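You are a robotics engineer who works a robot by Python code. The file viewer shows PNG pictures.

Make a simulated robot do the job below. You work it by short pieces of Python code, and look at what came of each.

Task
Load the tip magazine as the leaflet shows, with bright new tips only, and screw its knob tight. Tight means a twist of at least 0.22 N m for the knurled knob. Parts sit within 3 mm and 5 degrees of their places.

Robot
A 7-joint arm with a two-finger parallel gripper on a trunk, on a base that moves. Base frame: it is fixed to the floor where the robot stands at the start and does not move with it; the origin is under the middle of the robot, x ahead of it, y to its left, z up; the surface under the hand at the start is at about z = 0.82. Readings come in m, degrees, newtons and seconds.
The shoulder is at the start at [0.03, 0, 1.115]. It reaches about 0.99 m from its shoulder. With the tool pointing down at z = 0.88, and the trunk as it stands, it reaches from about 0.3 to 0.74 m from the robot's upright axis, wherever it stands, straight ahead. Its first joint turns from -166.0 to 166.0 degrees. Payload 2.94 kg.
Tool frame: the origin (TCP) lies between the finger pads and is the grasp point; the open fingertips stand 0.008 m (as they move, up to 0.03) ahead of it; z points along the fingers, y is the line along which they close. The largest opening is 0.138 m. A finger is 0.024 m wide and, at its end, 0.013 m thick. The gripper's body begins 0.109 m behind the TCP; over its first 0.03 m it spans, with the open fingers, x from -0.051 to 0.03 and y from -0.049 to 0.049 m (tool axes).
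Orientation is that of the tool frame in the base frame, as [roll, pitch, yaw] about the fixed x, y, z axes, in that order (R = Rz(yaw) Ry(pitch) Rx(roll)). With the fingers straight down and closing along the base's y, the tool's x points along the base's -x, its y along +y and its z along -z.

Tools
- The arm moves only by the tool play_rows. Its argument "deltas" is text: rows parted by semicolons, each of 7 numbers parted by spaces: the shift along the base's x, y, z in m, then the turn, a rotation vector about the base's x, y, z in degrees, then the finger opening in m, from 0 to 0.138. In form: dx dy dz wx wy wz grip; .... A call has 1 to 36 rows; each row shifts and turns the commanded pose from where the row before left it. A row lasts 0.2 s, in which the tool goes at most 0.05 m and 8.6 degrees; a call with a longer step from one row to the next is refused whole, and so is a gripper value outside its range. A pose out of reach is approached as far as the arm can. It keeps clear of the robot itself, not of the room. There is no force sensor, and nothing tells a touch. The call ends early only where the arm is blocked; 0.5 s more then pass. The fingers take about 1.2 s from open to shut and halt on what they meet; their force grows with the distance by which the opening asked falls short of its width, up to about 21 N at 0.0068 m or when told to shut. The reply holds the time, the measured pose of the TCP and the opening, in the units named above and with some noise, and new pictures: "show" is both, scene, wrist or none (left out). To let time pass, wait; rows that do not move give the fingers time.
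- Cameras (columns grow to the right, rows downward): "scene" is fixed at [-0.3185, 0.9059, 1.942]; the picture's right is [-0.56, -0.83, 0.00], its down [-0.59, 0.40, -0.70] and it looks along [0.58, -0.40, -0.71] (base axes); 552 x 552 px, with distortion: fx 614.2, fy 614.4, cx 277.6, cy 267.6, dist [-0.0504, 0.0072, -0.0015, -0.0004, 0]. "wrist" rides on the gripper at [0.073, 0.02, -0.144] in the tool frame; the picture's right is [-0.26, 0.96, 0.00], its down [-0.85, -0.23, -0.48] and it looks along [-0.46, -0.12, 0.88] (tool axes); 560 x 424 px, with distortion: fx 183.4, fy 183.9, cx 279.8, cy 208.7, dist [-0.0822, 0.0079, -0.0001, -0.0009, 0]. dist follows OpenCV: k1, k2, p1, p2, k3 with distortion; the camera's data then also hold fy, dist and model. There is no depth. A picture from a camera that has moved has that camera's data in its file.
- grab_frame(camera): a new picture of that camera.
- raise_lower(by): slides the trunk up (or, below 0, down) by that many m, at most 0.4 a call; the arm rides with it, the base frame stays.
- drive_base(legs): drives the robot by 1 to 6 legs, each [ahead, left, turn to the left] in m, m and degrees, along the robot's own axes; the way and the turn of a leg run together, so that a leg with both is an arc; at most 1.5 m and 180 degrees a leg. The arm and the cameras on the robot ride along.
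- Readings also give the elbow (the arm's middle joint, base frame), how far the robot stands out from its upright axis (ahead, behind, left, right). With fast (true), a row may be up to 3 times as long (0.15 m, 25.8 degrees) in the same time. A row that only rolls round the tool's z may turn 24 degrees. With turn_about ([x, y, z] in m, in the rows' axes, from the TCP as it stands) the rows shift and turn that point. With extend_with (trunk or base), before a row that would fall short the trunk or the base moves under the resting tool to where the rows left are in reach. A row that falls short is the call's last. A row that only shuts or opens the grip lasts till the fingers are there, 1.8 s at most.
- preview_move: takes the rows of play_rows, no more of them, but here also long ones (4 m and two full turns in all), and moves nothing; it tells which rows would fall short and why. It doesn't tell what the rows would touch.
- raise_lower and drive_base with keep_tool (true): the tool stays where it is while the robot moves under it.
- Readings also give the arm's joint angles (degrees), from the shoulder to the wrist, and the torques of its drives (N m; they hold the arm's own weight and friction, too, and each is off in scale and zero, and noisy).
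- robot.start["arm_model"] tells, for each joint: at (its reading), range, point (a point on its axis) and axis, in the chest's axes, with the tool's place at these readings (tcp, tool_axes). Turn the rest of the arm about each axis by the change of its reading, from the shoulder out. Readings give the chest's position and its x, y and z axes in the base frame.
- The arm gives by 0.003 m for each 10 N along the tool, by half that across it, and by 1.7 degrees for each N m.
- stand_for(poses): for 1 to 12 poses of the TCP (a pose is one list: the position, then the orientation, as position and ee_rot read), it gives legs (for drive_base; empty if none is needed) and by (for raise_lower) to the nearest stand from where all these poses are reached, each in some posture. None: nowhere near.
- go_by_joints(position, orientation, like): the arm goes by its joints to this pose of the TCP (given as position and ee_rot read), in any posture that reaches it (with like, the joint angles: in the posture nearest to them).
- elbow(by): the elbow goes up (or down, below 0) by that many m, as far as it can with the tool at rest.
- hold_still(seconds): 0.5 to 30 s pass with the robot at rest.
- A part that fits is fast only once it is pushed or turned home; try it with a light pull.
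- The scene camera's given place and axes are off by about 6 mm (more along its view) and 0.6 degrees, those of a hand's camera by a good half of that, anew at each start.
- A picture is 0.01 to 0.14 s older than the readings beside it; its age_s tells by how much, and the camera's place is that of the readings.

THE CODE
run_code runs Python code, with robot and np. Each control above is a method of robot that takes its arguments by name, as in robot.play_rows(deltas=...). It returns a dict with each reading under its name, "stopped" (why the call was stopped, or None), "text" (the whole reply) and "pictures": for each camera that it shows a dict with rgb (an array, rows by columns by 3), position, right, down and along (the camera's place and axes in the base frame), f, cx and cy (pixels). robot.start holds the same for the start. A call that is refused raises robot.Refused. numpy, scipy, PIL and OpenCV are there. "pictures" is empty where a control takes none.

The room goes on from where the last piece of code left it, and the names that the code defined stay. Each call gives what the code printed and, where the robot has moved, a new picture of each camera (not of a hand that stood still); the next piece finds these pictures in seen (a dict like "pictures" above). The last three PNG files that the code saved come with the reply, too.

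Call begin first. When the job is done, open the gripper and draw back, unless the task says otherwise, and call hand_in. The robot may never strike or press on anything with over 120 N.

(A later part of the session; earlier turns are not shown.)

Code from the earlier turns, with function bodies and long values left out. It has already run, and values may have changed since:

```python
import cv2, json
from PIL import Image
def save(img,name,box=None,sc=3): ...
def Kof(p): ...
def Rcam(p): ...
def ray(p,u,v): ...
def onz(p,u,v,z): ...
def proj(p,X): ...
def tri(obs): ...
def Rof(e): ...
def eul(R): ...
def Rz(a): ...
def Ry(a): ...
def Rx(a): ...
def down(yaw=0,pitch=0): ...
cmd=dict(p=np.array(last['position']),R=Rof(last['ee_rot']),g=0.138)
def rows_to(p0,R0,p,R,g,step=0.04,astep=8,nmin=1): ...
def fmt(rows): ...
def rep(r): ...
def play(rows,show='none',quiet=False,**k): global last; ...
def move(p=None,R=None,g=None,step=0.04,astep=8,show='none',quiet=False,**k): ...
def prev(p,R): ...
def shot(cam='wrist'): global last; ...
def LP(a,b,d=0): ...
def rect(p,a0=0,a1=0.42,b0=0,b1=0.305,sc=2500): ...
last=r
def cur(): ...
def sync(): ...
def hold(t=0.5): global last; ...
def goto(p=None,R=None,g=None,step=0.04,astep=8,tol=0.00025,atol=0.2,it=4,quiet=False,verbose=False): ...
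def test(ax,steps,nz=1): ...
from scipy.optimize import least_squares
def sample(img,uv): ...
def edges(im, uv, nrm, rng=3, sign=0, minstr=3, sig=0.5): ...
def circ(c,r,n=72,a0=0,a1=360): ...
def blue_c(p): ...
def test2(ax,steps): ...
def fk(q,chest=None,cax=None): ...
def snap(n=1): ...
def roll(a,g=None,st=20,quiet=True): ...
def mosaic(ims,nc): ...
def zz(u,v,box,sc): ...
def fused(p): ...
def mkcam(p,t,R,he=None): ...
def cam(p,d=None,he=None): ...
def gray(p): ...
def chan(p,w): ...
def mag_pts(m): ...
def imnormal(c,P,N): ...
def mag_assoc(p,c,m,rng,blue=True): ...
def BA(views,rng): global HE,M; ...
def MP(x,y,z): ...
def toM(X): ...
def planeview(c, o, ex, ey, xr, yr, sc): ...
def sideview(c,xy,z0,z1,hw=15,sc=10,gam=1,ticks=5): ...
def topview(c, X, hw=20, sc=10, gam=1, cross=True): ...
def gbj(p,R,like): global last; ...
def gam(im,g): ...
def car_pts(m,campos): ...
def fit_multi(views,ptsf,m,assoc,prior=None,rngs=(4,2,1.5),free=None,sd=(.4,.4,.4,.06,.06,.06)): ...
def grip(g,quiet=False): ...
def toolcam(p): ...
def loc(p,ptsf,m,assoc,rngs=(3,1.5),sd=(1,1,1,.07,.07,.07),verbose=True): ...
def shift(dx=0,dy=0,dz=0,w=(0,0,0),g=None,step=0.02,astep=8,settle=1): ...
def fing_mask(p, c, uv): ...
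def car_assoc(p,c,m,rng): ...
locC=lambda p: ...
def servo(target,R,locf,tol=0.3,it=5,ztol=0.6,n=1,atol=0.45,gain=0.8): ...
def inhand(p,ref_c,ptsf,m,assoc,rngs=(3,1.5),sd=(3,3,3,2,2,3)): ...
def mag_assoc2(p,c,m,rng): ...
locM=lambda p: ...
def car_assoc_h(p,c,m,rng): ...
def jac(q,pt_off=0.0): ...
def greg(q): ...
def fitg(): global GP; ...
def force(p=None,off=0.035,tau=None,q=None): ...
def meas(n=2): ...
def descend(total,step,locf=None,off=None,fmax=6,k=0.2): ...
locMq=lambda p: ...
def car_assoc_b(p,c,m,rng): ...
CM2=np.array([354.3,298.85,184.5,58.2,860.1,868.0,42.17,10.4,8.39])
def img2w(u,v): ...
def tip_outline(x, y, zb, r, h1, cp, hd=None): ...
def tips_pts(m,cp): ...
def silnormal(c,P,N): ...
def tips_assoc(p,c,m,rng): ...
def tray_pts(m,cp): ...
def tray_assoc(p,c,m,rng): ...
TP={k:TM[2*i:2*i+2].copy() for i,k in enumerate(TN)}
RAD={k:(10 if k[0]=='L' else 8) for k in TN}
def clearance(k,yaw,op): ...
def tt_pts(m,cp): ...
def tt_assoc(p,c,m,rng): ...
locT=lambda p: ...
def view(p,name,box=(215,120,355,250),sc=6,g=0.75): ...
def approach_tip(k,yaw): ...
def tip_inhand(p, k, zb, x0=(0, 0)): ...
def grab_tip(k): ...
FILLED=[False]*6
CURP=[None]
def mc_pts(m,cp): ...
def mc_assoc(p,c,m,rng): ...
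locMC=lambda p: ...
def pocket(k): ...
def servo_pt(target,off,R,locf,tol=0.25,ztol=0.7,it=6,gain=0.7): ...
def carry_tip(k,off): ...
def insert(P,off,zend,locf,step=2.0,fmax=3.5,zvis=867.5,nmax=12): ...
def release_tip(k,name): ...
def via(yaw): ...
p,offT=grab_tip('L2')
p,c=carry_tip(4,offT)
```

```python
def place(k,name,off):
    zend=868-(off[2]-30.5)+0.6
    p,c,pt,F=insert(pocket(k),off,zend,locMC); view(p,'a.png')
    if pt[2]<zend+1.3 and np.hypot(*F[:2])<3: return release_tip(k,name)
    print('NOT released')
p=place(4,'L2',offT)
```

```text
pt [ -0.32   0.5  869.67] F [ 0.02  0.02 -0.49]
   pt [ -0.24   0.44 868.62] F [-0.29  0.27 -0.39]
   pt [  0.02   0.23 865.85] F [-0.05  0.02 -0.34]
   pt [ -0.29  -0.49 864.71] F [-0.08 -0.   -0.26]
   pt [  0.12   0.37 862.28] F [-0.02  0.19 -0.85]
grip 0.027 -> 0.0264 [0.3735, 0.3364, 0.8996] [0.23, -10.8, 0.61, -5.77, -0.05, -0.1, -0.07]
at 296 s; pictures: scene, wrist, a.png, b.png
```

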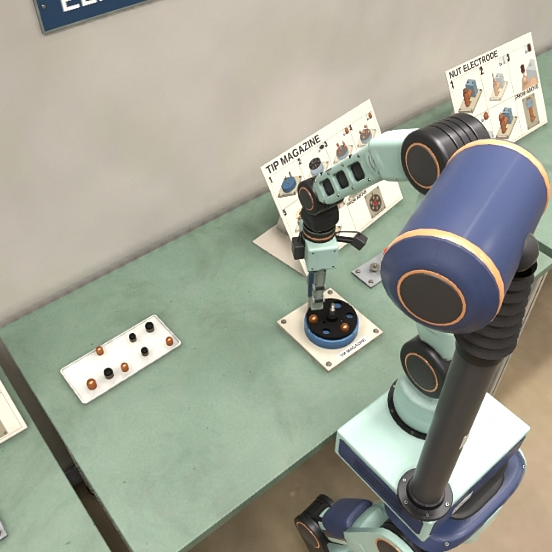

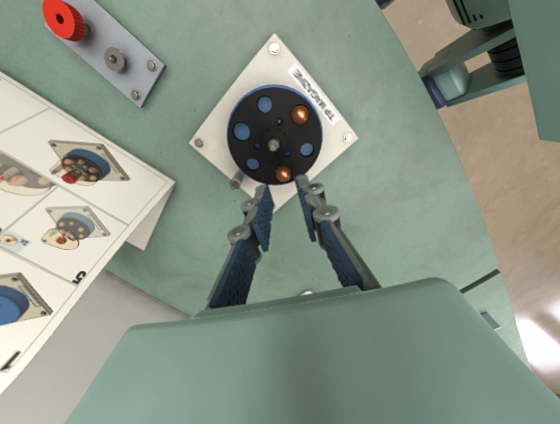

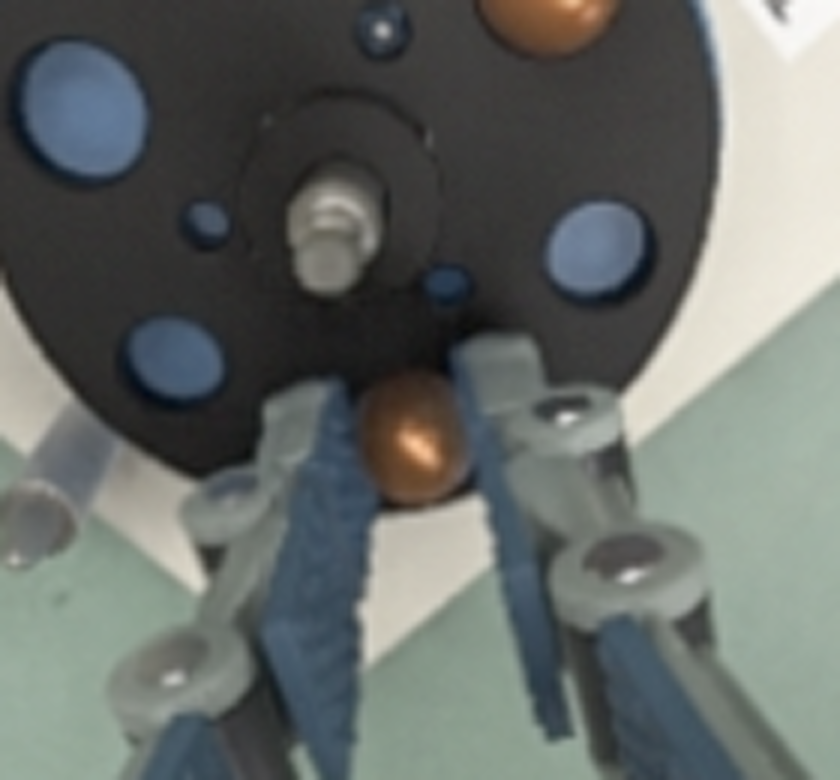

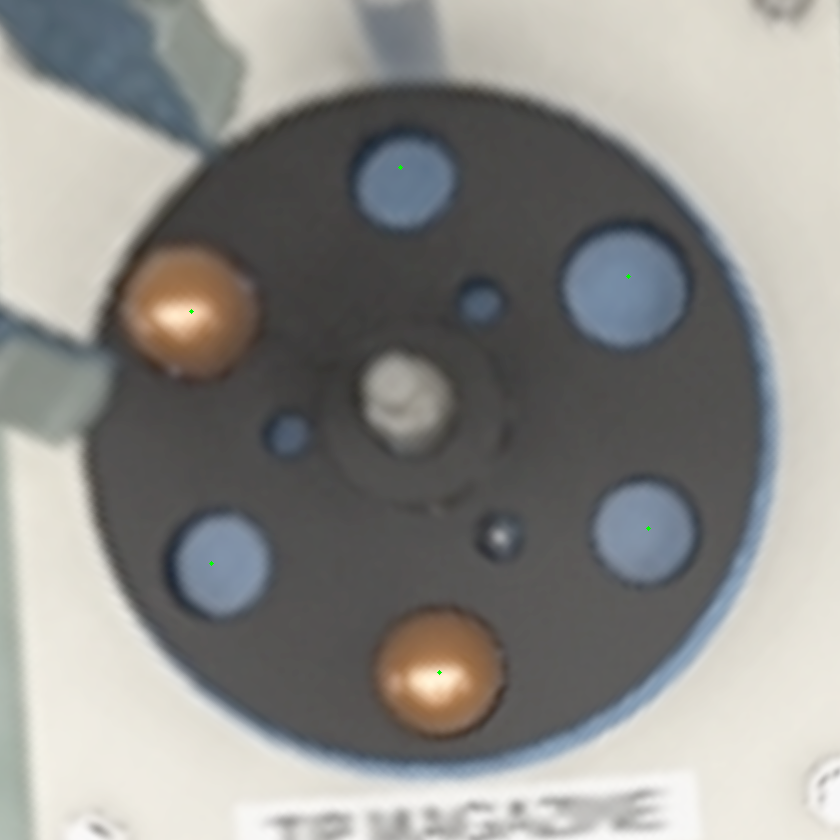

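```python
def fetch(name,yaw,k):
    via(40)
    p,c=approach_tip(name,yaw)
    e=np.r_[TP[name],859.8]-c['T']*1000
    assert np.hypot(*e[:2])<1.6 and abs(e[2])<1.3 and abs(force(p)[2])<3
    p,off=grab_tip(name); view(p,'b.png')
    assert abs(p['w']*1000-2*RAD[name])<1.2 and abs(off[0])<2.5
    off[1]=0
    p,c=carry_tip(k,off); view(p,'a.png'); return off
offT=fetch('L1',80,2)
```

```text
err [ 1.97 -0.7  -5.26] [-0.07  0.06  0.13]
   err [ 1.1  -0.14 -0.27] [-0.06  0.07  0.14]
   err [0.24 0.43 0.74] [-0.05  0.07  0.15]
   err [-0.92 -0.12 -1.19] [-0.02  0.07  0.13]
   err [ 0.82 -0.51 -1.14] [-0.03  0.05  0.13]
   err [-0.03  0.08 -1.06] [-0.03  0.11  0.14]
   err [-0.93  0.67 -0.04] [-0.03  0.09  0.14]
   err [-0.08  0.09 -0.15] [-0.03  0.08  0.14]
F [-0.0179  0.0455 -0.3013  0.0101  0.0195  0.005 ]
grip 0.012 -> 0.02 [0.5272, 0.8149, 0.8601] [0.39, -24.98, 1.75, -8.83, -0.07, -0.04, -0.09]
F [ 0.1025  0.1174 -0.0827 -0.0076  0.0028 -0.0011] expected in tool [-1.0489 -0.3608 36.3923]
tip in tool [-0.2099  0.1196 36.3906] n 13 res [ 0.36 -0.12 -0.15 -0.23 -0.05  0.03  0.19  0.06 -0.18 -0.02 -0.11  0.04  0.06]
tip in tool [-0.3071  0.0693 36.3906] n 14 res [ 0.39  0.03 -0.06 -0.08  0.05  0.    0.07  0.25  0.04 -0.06 -0.04  0.    0.05  0.02]
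w 0.02
   err [ 1.69  0.94 -1.68] [-0.05 -0.03 -0.14]
   err [ 1.06  0.12 -0.6 ] [-0.06 -0.03 -0.12]
   err [ 0.25  0.68 -0.46] [-0.04 -0.05 -0.1 ]
   err [-0.06  0.42 -2.84] [-0.08 -0.04 -0.11]
   err [-0.03  0.4   0.2 ] [-0.07 -0.01 -0.12]
   err [-0.67 -0.49  0.37] [-0.05 -0.05 -0.12]
   err [-0.11  0.36  0.47] [-0.07 -0.05 -0.1 ]
   err [ 0.72 -0.27 -0.34] [-0.06 -0.02 -0.11]
   err [ 0.74 -0.27 -0.32] [-0.06 -0.03 -0.11]
   err [-0.13  0.25 -0.22] [-0.05 -0.05 -0.13]
t 333.3 pos [0.378, 0.2647, 0.9078] rot [179.9, 0.2, 124.5] w 0.02 stop None 
   q [-9.7, 18.7, -28.9, 129.5, 15.5, 34.9, 29.0] tau [0.15, -10.99, -0.42, -5.99, -0.03, -0.11, -0.09]
at 333 s; pictures: scene, wrist, b.png, a.png
```

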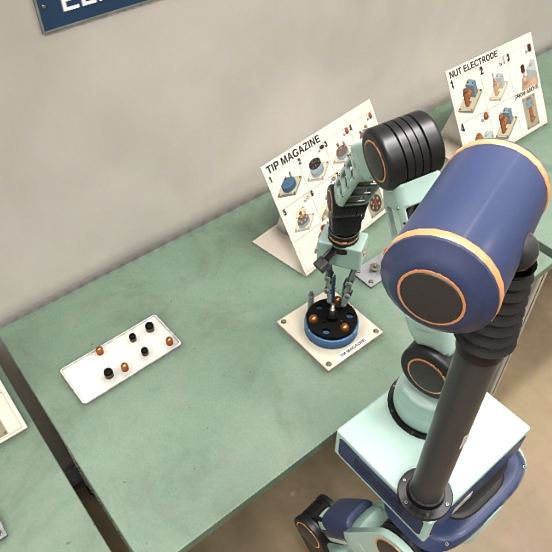

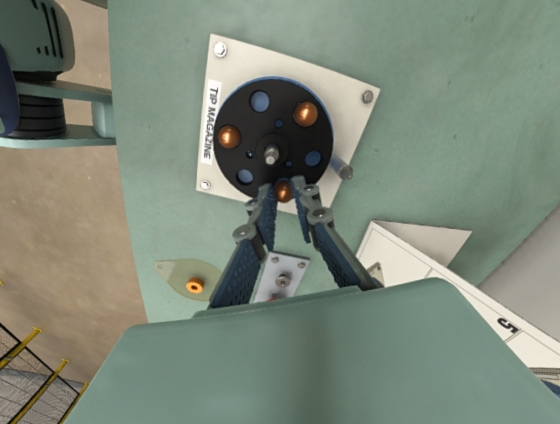

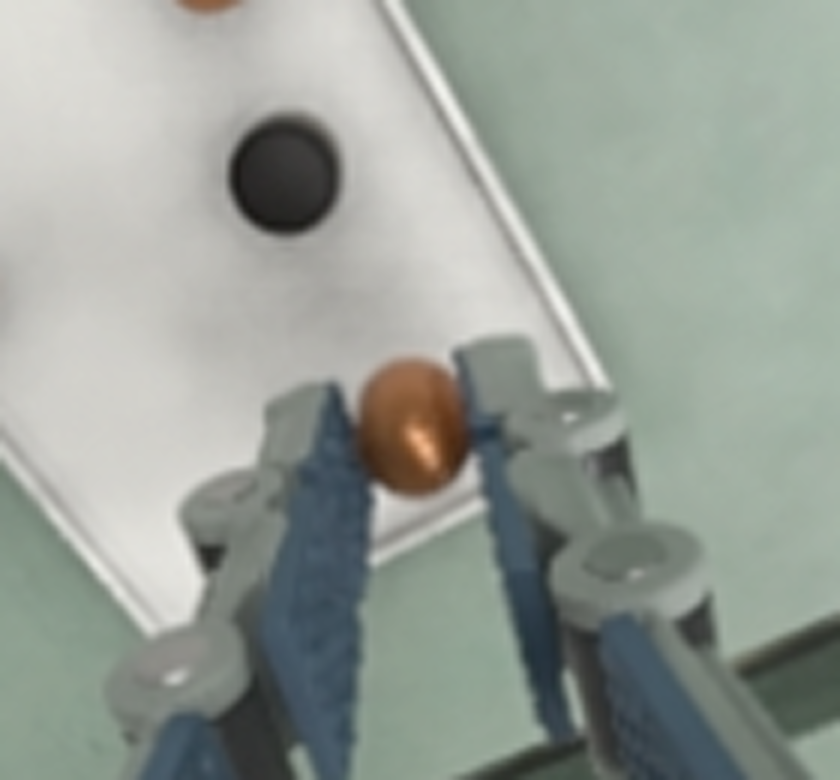

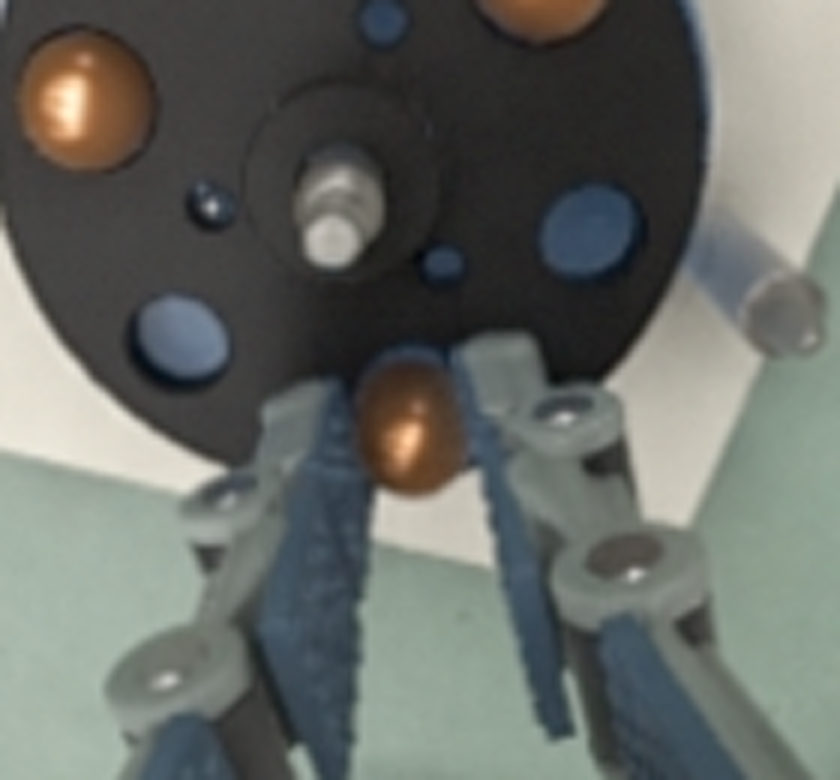

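```python
p=place(2,'L1',offT)
```

```text
pt [  0.11  -0.25 870.72] F [-0.01 -0.05 -0.64]
   pt [  0.64   0.53 868.35] F [-0.06  0.07  0.03]
   pt [ -0.18  -0.62 866.04] F [-0.15  0.04  0.15]
   pt [  0.39   0.12 863.95] F [ 0.02  0.2  -0.07]
   pt [  0.34   0.09 862.81] F [-0.05 -0.01 -0.08]
grip 0.027 -> 0.0267 [0.3778, 0.2631, 0.9024] [0.05, -10.63, -0.52, -5.8, -0.06, -0.12, -0.07]
at 342 s; pictures: scene, wrist, a.png, b.png
```

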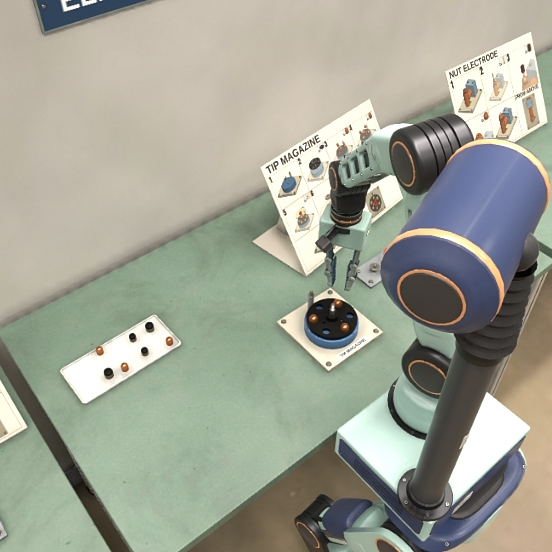

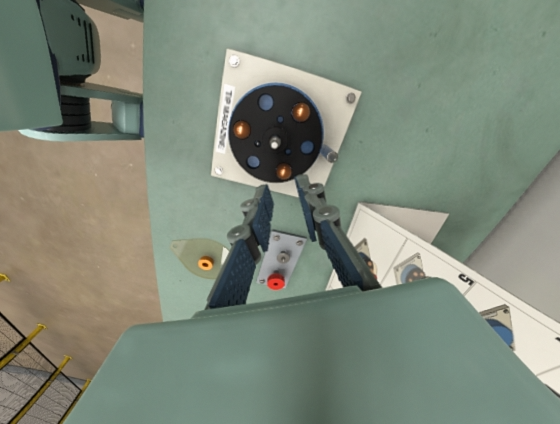

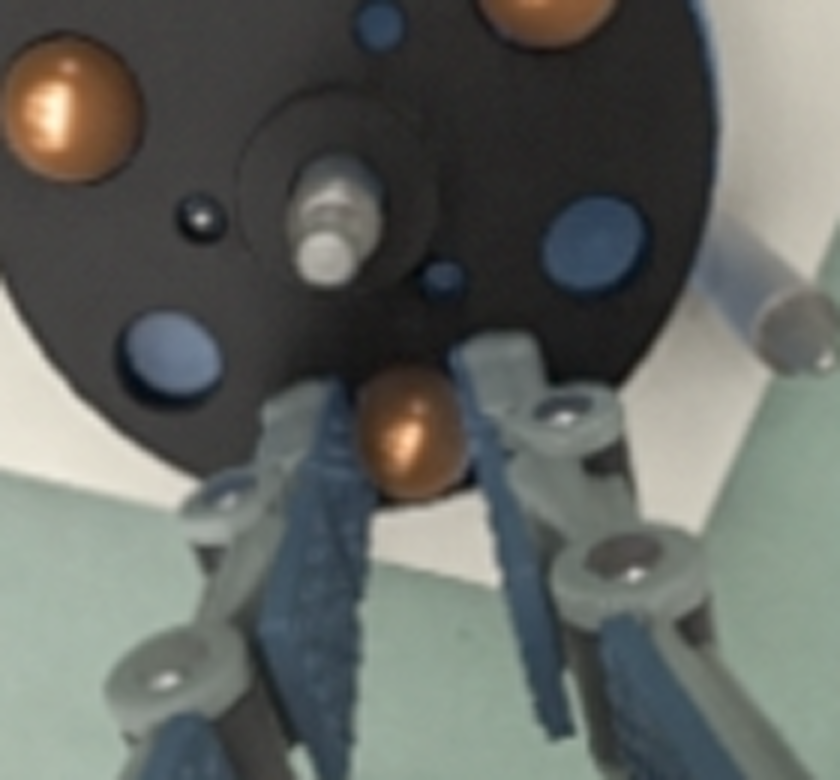

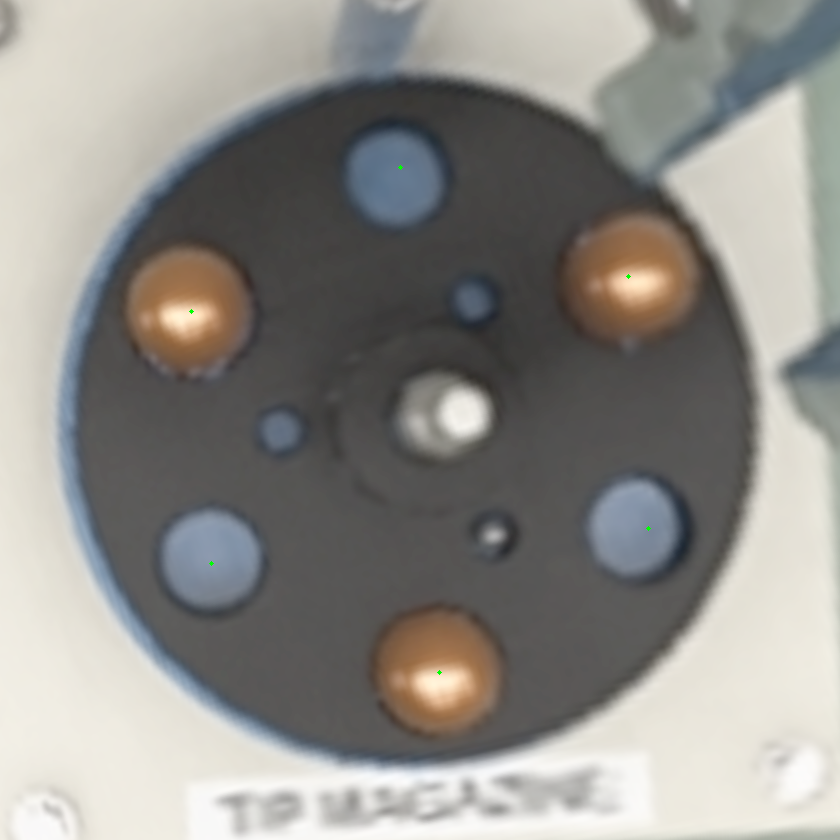

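```python
def refit_car(p):
    c=locMq(p)
    def f(x):
        m=CM2.copy();m[:3]=x;P,_=car_pts(m,c['position']);return ((proj(c,P[ok])-e[ok])*n[ok]).sum(1)
    e,n,ok=[a[168:] for a in mc_assoc(p,c,None,2)]; o=least_squares(f,CM2[:3],loss='soft_l1',f_scale=0.3);print('carousel',o.x,ok.sum(),np.std(o.fun));return o.x
x=refit_car(p); CM2[:3]=0.5*(CM2[:3]+x)
for z in (0.86,0.93): prev(np.r_[TP['S1']/1000,z],down(75))
offT=fetch('S3',12,3)
```

```text
carousel [354.0085 299.1373 184.278 ] 90 0.13454333448409428
would fall short: row 7 (row 7: the arm is stretched; short by 0.003 m and 1.0 degrees; no clear posture reaches the last pose from here; it does with the base 0.1 m ahead and 0.0 to the left; it does with the tool turned by [14.0, -4.0, 0.0] degrees about the base axes; with extend_with the robot looks for a place from which the rows are in reach)
would fall short: row 7 (row 7: the arm is stretched; short by 0.01 m and 2.0 degrees; no clear posture reaches the last pose from here; it does with the base 0.1 m ahead and 0.0 to the left; it does with the tool turned by [8.0, -13.0, 0.0] degrees about the base axes; with extend_with the robot looks for a place from which the rows are in reach)
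   err [-0.33 -0.11 -2.5 ] [-0.11 -0.14  0.15]
   err [-1.14  0.47 -0.51] [-0.11 -0.14  0.18]
   err [-0.26 -0.11  0.44] [-0.09 -0.13  0.16]
   err [ 0.69  0.52 -3.1 ] [-0.12 -0.12  0.17]
   err [-0.81  0.23 -0.09] [-0.12 -0.15  0.14]
   err [0.71 0.03 1.32] [-0.1  -0.15  0.15]
   err [-0.65 -0.14  0.42] [-0.13 -0.13  0.16]
   err [0.74 0.03 0.5 ] [-0.14 -0.12  0.16]
F [-0.0382  0.0364 -0.1329 -0.0052  0.0127 -0.0111]
grip 0.008 -> 0.0158 [0.5348, 0.6234, 0.8595] [0.14, -21.16, -0.33, -7.46, -0.06, -0.11, -0.07]
F [ 0.0109  0.0425 -0.221   0.0051 -0.0022  0.0072] expected in tool [-1.0312  0.0237 35.9359]
tip in tool [-0.5193 -0.526  35.9375] n 12 res [ 0.28  0.43  0.25  0.47  0.6   0.05 -0.05  0.22  0.31  0.37  0.54  0.76]
tip in tool [-0.8138  0.1333 35.9375] n 14 res [0.57 0.19 0.23 0.22 0.17 0.07 0.1  0.56 0.16 0.31 0.24 0.09 0.07 0.13]
w 0.0158
   err [ 0.55  2.14 -2.78] [-0.12  0.05 -0.22]
   err [-0.27 -0.87  0.2 ] [-0.13  0.06 -0.21]
   err [-0.73 -1.63 -3.58] [-0.11  0.05 -0.24]
   err [-0.82 -0.83  0.43] [-0.1   0.03 -0.23]
   err [-0.26 -0.01  0.5 ] [-0.11  0.03 -0.24]
   err [ 0.31  0.8  -0.42] [-0.11  0.   -0.23]
   err [ 0.57 -0.59 -0.36] [-0.13  0.03 -0.23]
   err [-0.24 -0.03 -0.28] [-0.12  0.04 -0.23]
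t 373.5 pos [0.3955, 0.3024, 0.9067] rot [180.0, 0.1, -175.4] w 0.0158 stop None 
   q [-9.4, 19.1, -21.9, 127.4, 12.3, 35.3, -21.9] tau [0.11, -11.82, -0.15, -6.0, -0.03, -0.14, -0.07]
at 374 s; pictures: scene, wrist, b.png, a.png
```

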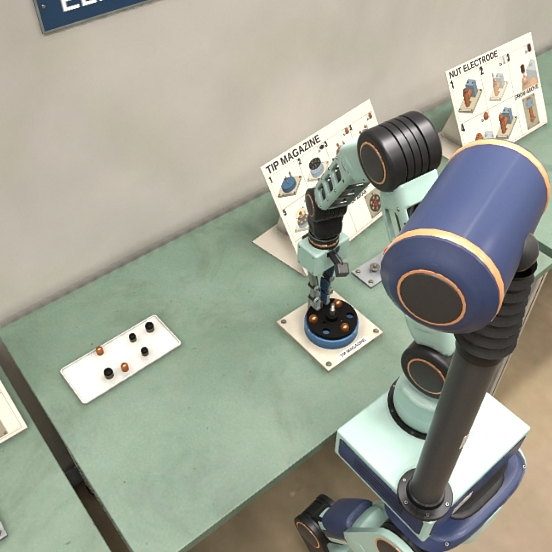

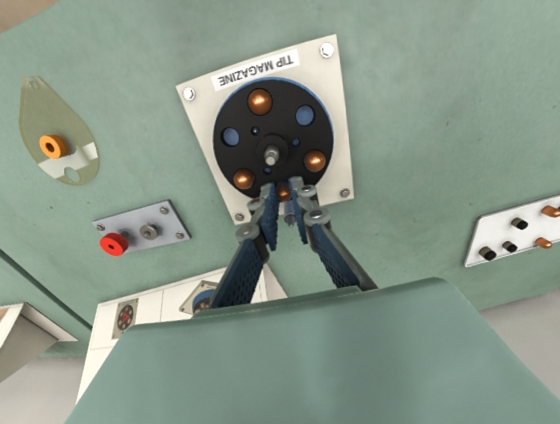

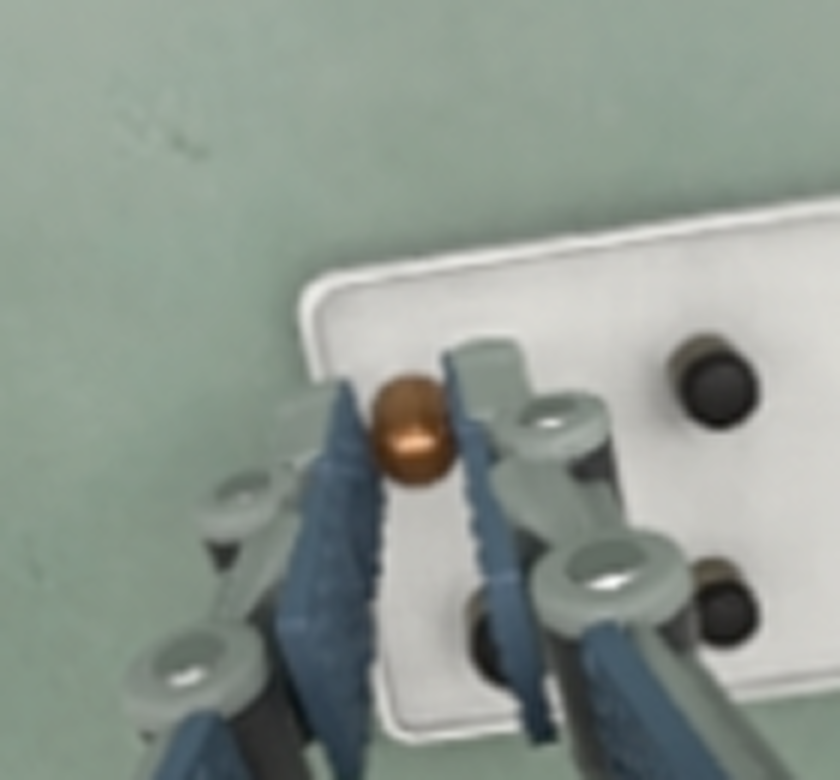

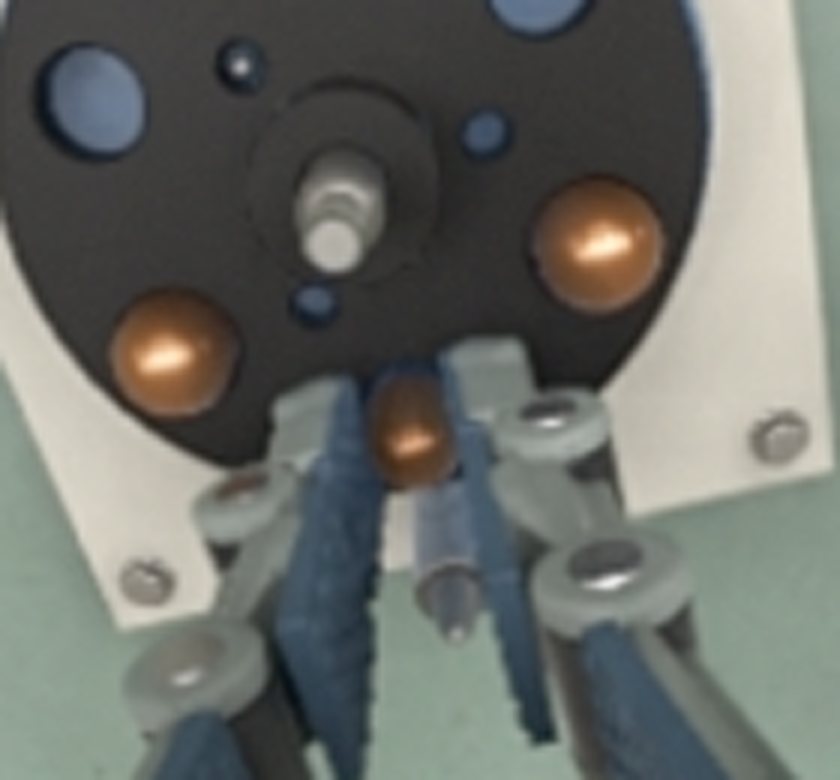

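```python
p=place(3,'S3',offT); x=refit_car(p); CM2[:3]=0.5*(CM2[:3]+x)
```

```text
pt [  0.25   0.04 870.82] F [ 0.03 -0.   -0.73]
   pt [ -0.55   0.62 869.16] F [-0.02 -0.02 -0.32]
   pt [  0.17  -0.11 866.27] F [ 0.15 -0.05  0.67]
   pt [ -0.68   0.49 864.73] F [-0.38  0.35 -0.42]
   pt [  0.09  -0.07 862.63] F [-0.15 -0.09 -0.27]
grip 0.023 -> 0.0231 [0.3961, 0.3019, 0.8995] [0.21, -11.59, -0.26, -5.93, -0.05, -0.11, -0.08]
carousel [354.0739 299.4253 184.5526] 64 0.11501123039024116
at 382 s; pictures: scene, wrist, a.png, b.png
```

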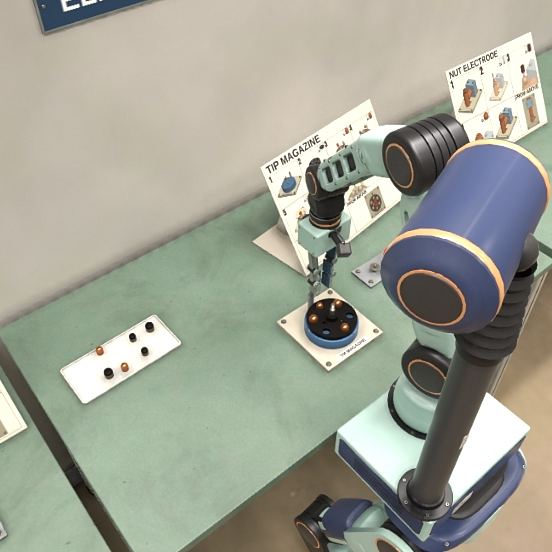

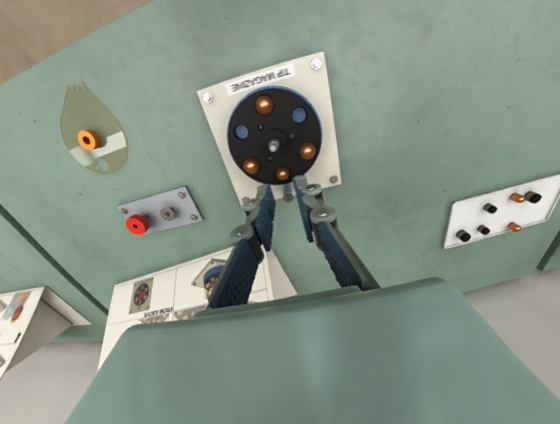

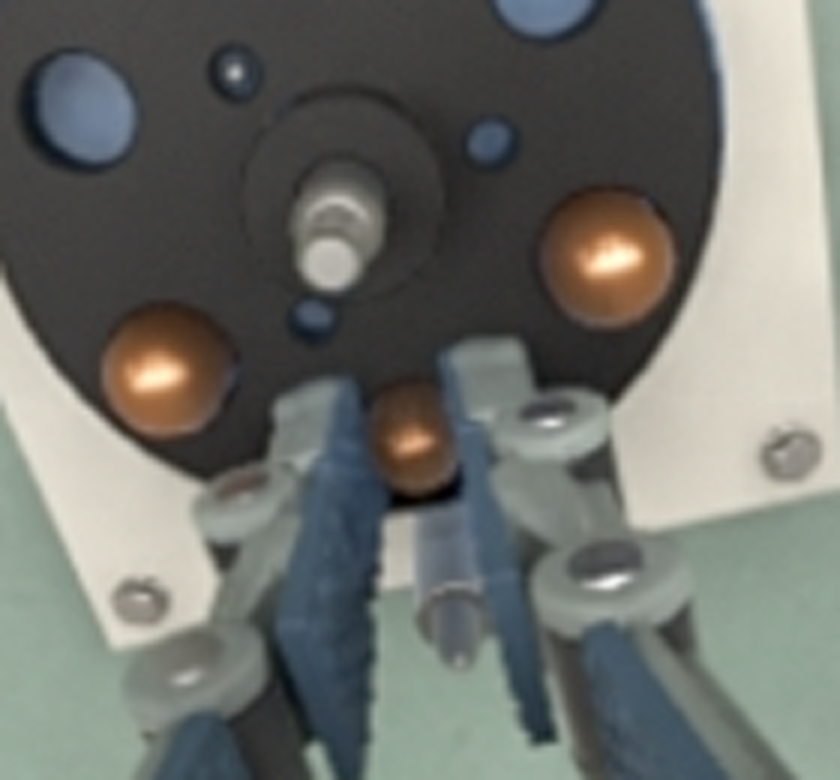

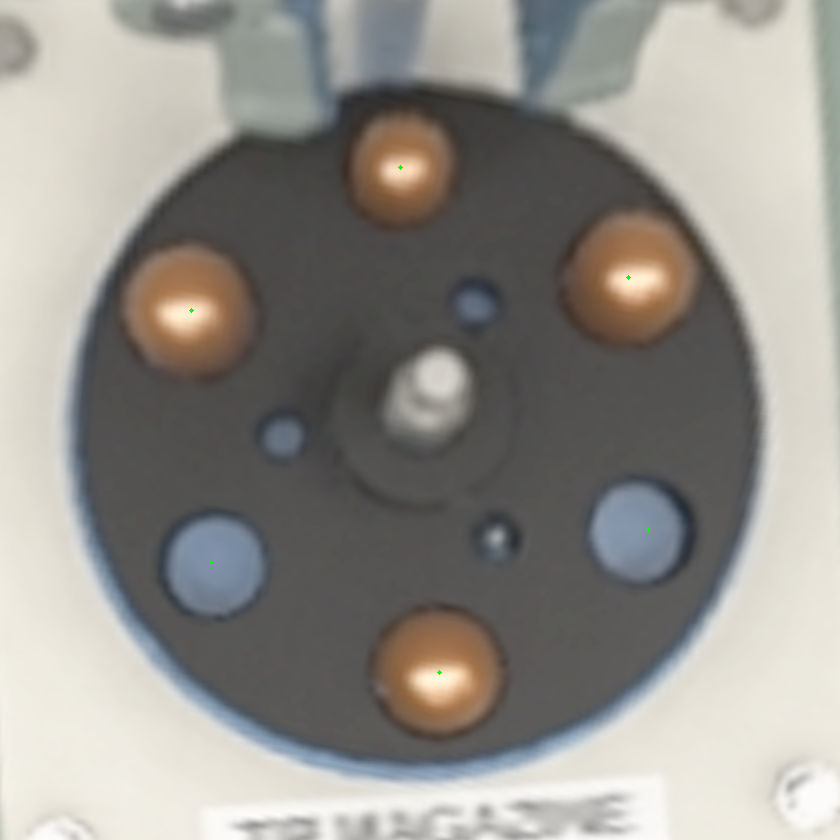

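```python
offT=fetch('S2',80,5)
```

```text
err [ 2.63 -1.61 -2.65] [-0.02 -0.38  0.34]
   err [-0.37 -0.74  0.28] [-0.17  0.32  0.34]
   err [0.17 0.05 0.37] [ 0.23  0.05 -0.16]
   err [-0.17  0.   -3.95] [ 0.24  0.08 -0.21]
   err [-1.11  0.53  1.02] [ 0.24  0.07 -0.18]
   err [ 0.43  0.26 -0.43] [ 0.23  0.06 -0.21]
   err [ 0.46  0.28 -0.46] [ 0.23  0.07 -0.21]
   err [-0.56 -0.99  0.46] [ 0.25  0.04 -0.19]
F [-0.0503  0.0322 -0.1365  0.0053 -0.0197  0.0005]
grip 0.008 -> 0.0155 [0.528, 0.7369, 0.8586] [0.23, -23.72, 1.06, -7.93, -0.03, -0.12, -0.08]
F [-0.0785  0.0045 -0.0471 -0.0089 -0.0073 -0.0088] expected in tool [ 0.8323  0.7415 35.4078]
tip in tool [ 1.1306  0.1113 35.4058] n 12 res [ 0.03  0.02 -0.01  0.15  0.01  0.14  0.34 -0.05 -0.21  0.07  0.05  0.46]
tip in tool [ 1.0711  0.0952 35.4058] n 13 res [ 0.14  0.29  0.27  0.32 -0.06  0.11  0.47  0.2  -0.01  0.03  0.13  0.22  0.23]
w 0.0155
   err [-0.74  0.12 -5.  ] [ 0.08  0.18 -0.14]
   err [0.24 0.46 0.37] [ 0.08  0.14 -0.14]
   err [ 0.62  0.22 -2.01] [ 0.09  0.15 -0.17]
   err [ 0.45 -0.25  0.73] [ 0.11  0.17 -0.16]
   err [ 0.44 -0.28  0.72] [ 0.11  0.17 -0.16]
   err [ 0.4  -0.46 -0.32] [ 0.11  0.11 -0.13]
   err [-0.39  0.1  -0.34] [ 0.12  0.16 -0.17]
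   err [-0.37  0.15 -0.28] [ 0.12  0.17 -0.16]
   err [ 0.48 -0.42 -0.15] [ 0.11  0.13 -0.14]
t 415.9 pos [0.3305, 0.3337, 0.9064] rot [180.0, 0.2, 124.7] w 0.0155 stop None 
   q [-30.6, 12.8, -38.4, 139.6, 15.3, 31.1, 39.5] tau [0.32, -7.7, -0.04, -5.78, -0.04, -0.09, -0.09]
at 416 s; pictures: scene, wrist, b.png, a.png
```

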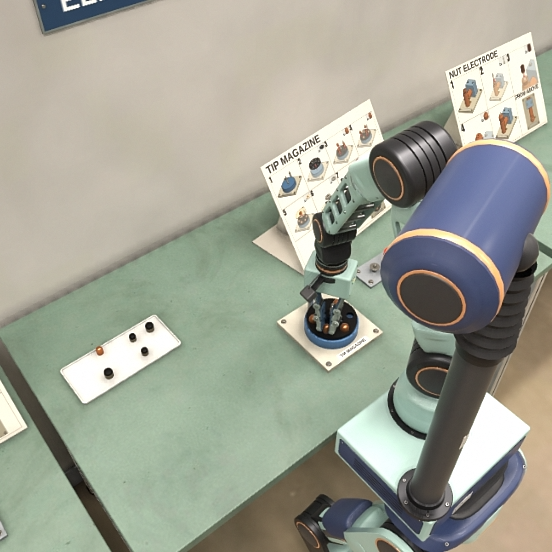

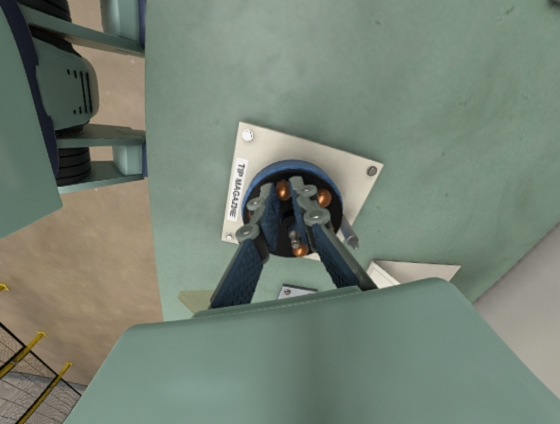

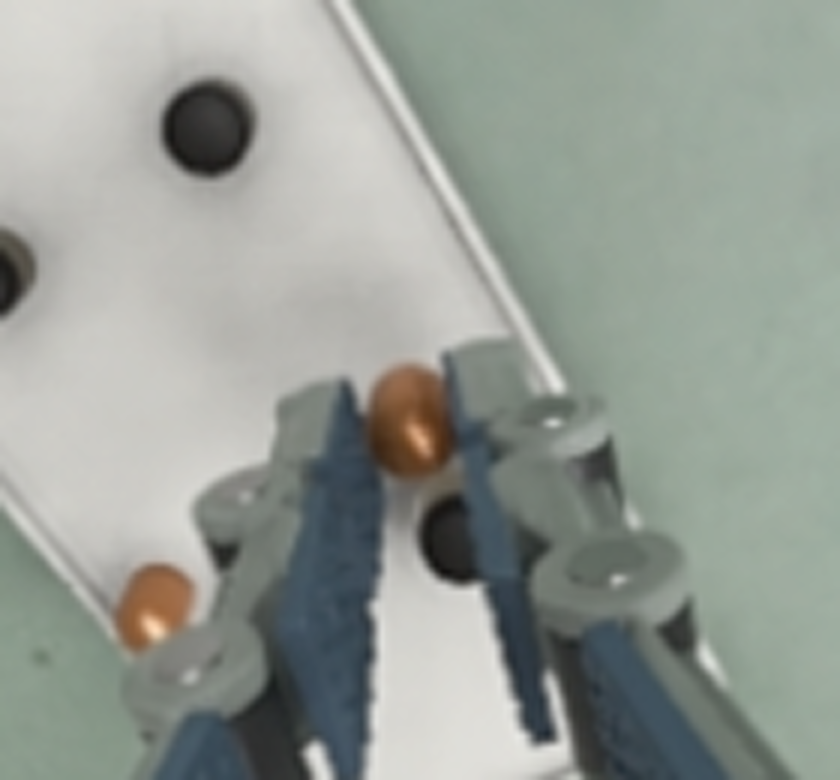

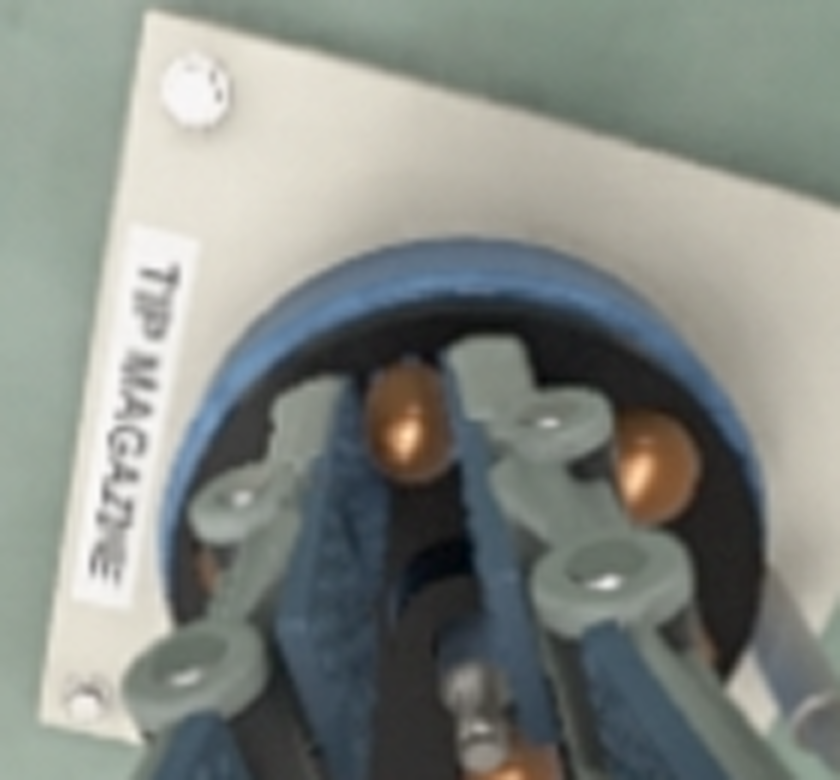

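```python
p=place(5,'S2',offT)
```

```text
pt [ -0.44   0.43 870.61] F [ 0.03 -0.04 -1.38]
   pt [  0.48  -0.16 868.47] F [ 0.23  0.05 -0.98]
   pt [  0.34  -0.36 865.99] F [-0.05  0.12 -0.19]
   pt [  0.41   0.23 864.18] F [-0.18 -0.11 -0.58]
   pt [  0.58   0.58 863.06] F [-0.76  2.26 -2.03]
grip 0.023 -> 0.0227 [0.3321, 0.3353, 0.8987] [0.53, -8.24, -0.14, -5.39, 0.0, -0.13, -0.12]
at 425 s; pictures: scene, wrist, a.png, b.png
```

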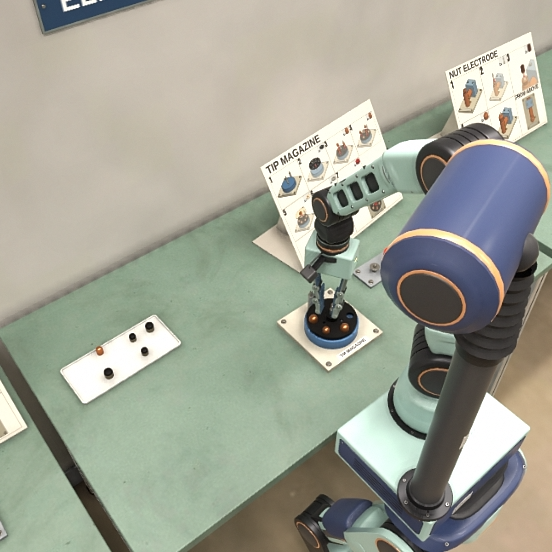

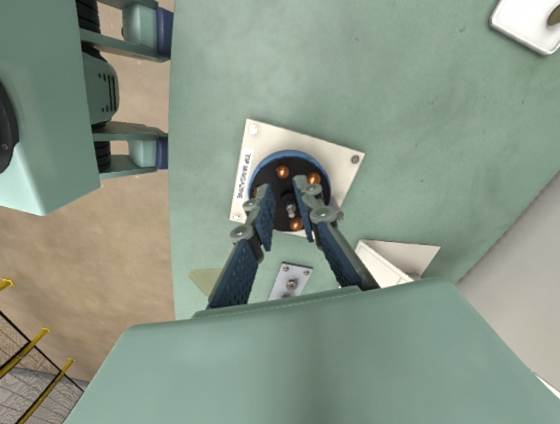

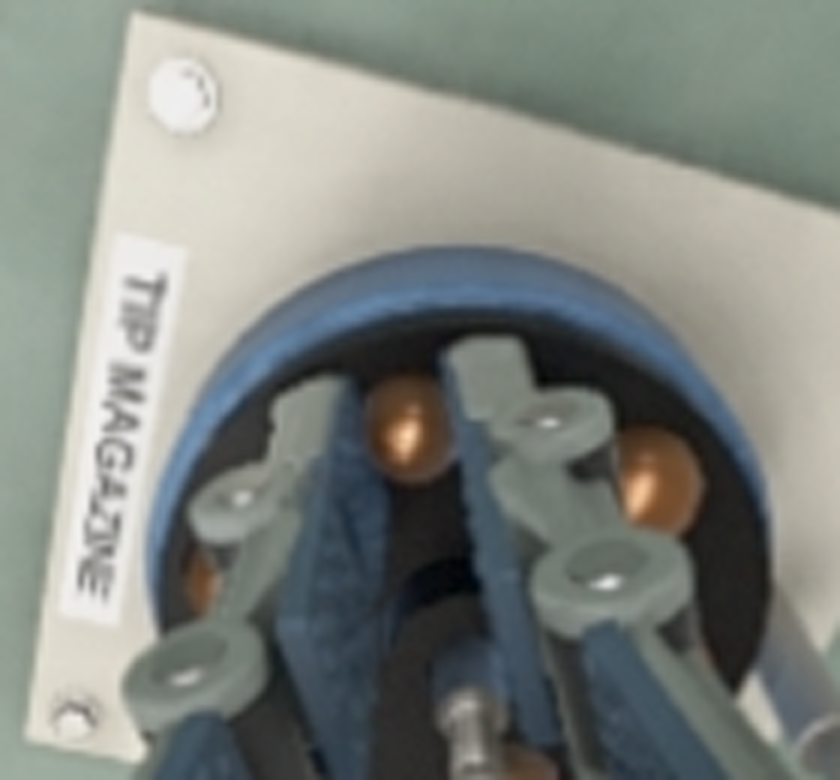

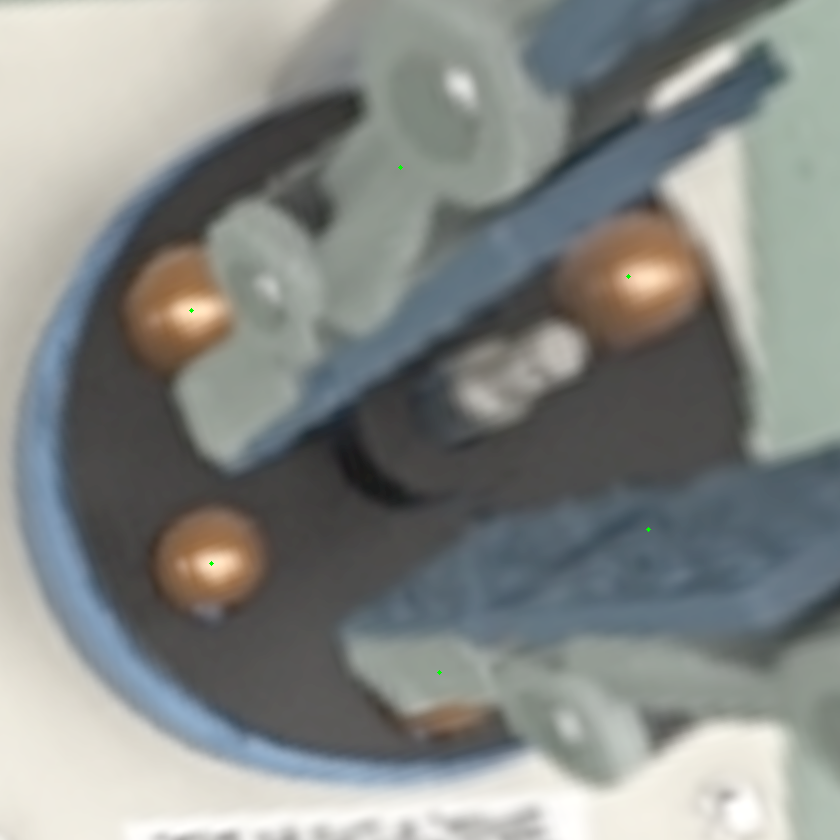

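```python
sync();move([0.37,0.26,1.0],down(0),g=0.026,quiet=True)
r=robot.drive_base(legs=[[0,0.06,0]]); last=r; print(r['text']); sync()
move([0.38,0.30,0.97],down(0),quiet=True)
p=snap(2); c=loc(p,mc_pts,None,mc_assoc,rngs=(5,3,1.5),sd=(5,5,1,.07,.07,.5)); x=refit_car(p)
for z in (0.86,0.93): prev(np.r_[TP['S1']/1000,z],down(75))
```

```text
time_s: 427.8
position: [0.363, 0.3218, 1.0009]
ee_rot: [-179.7, -0.3, 179.7]
gripper_width: 0.026
joint angles: [-22.9, 6.1, -42.3, 125.6, 5.0, 50.3, -17.8]
joint torques: [0.15, -7.82, -0.03, -7.22, -0.17, -0.2, -0.04]
elbow: [0.092, 0.4099, 1.469]
trunk travel left (down, up): [-0.335, 0.118]
robot x, y, heading: [-0.0112, 0.3995, 4.2]
stands out: [0.418, 0.283, 0.283, 0.283]
chest position: [-0.0079, 0.4011, 1.1145]
chest axes: [[0.9972, 0.0751, 0.0], [-0.0751, 0.9972, -0.001], [-0.0001, 0.001, 1.0]]
loc n 135 rms 0.11 d [-0.7957 -0.0183  0.2659  0.0275  0.0117  0.0469] TCP [381.7298 298.4433 968.3101] rot [ 179.8695    0.1628 -179.7394]
carousel [354.1969 299.2652 184.0778] 44 0.14507515156558037
every row is in reach
every row is in reach
at 429 s; pictures: scene, wrist
```

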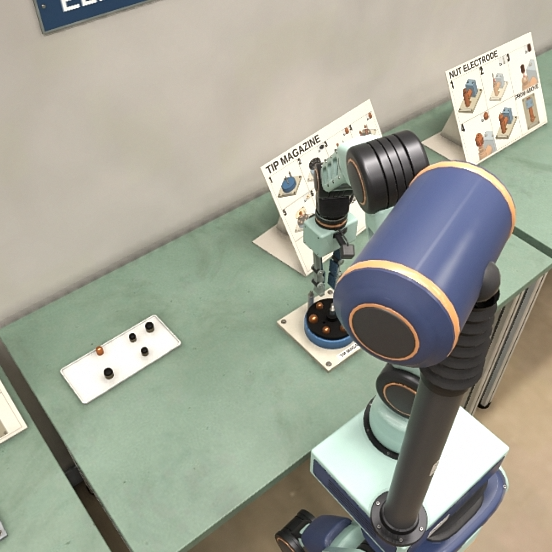

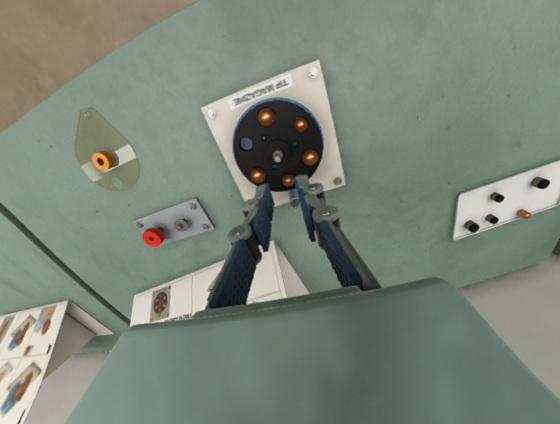

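```python
offT=fetch('S1',75,1)
```

```text
t 432.8 pos [0.4505, 0.5198, 0.9914] rot [-179.9, -0.2, -140.2] w 0.026 stop None 
   q [-15.4, 18.3, -4.8, 108.9, 1.7, 53.0, -25.8] tau [-0.18, -13.26, 0.3, -7.93, 0.04, -0.05, -0.13]
   err [-0.98  0.79 -3.25] [-0.05 -0.06 -0.12]
   err [-0.09  0.22 -0.37] [-0.08 -0.04 -0.14]
   err [ 2.   -1.09 -1.16] [-0.04 -0.07 -0.16]
   err [-0.31 -0.72 -0.32] [-0.1  -0.04 -0.14]
   err [-0.53  0.14  0.44] [-0.05 -0.04 -0.14]
   err [ 0.04  0.98 -0.52] [-0.03 -0.06 -0.15]
   err [0.9  0.42 0.42] [-0.07 -0.06 -0.15]
F [ 0.013   0.0096 -0.1533 -0.0062  0.0006 -0.01  ]
grip 0.008 -> 0.0155 [0.5996, 0.765, 0.8593] [0.32, -25.3, 1.34, -8.56, -0.05, -0.12, -0.09]
F [ 0.0506  0.0435 -0.1068 -0.0134 -0.0002  0.0101] expected in tool [-0.7072 -0.7684 35.5729]
tip in tool [-0.6565  0.0869 35.5734] n 12 res [ 0.09  0.03  0.09  0.08  0.09  0.16  0.1   0.3  -0.05 -0.11  0.14  0.57]
tip in tool [-0.7501 -0.118  35.5734] n 13 res [ 0.14  0.18  0.24 -0.02  0.02  0.    0.65 -0.04  0.12  0.04  0.04  0.03  0.12]
w 0.0155
   err [ 0.87  1.61 -4.96] [-0.29 -0.01 -0.05]
   err [-0.27 -0.04  0.26] [-0.3   0.02 -0.08]
   err [ 0.32  0.45 -2.27] [-0.3   0.02 -0.03]
   err [0.25 0.61 0.21] [-0.28  0.01 -0.04]
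   err [-0.37 -0.2   0.29] [-0.29  0.   -0.03]
   err [-0.33 -0.24  0.31] [-0.29  0.01 -0.03]
   err [0.27 0.61 0.3 ] [-0.3   0.01 -0.02]
   err [ 0.53 -0.78 -0.59] [-0.28  0.01 -0.  ]
   err [ 0.54 -0.78 -0.57] [-0.27  0.01 -0.  ]
t 462.8 pos [0.3352, 0.2614, 0.9056] rot [179.9, 0.3, -115.5] w 0.0155 stop None 
   q [20.3, 14.9, -9.0, 132.4, 4.8, 33.1, -93.2] tau [0.27, -10.74, 0.52, -5.87, -0.04, -0.12, -0.08]
at 463 s; pictures: scene, wrist, b.png, a.png
```

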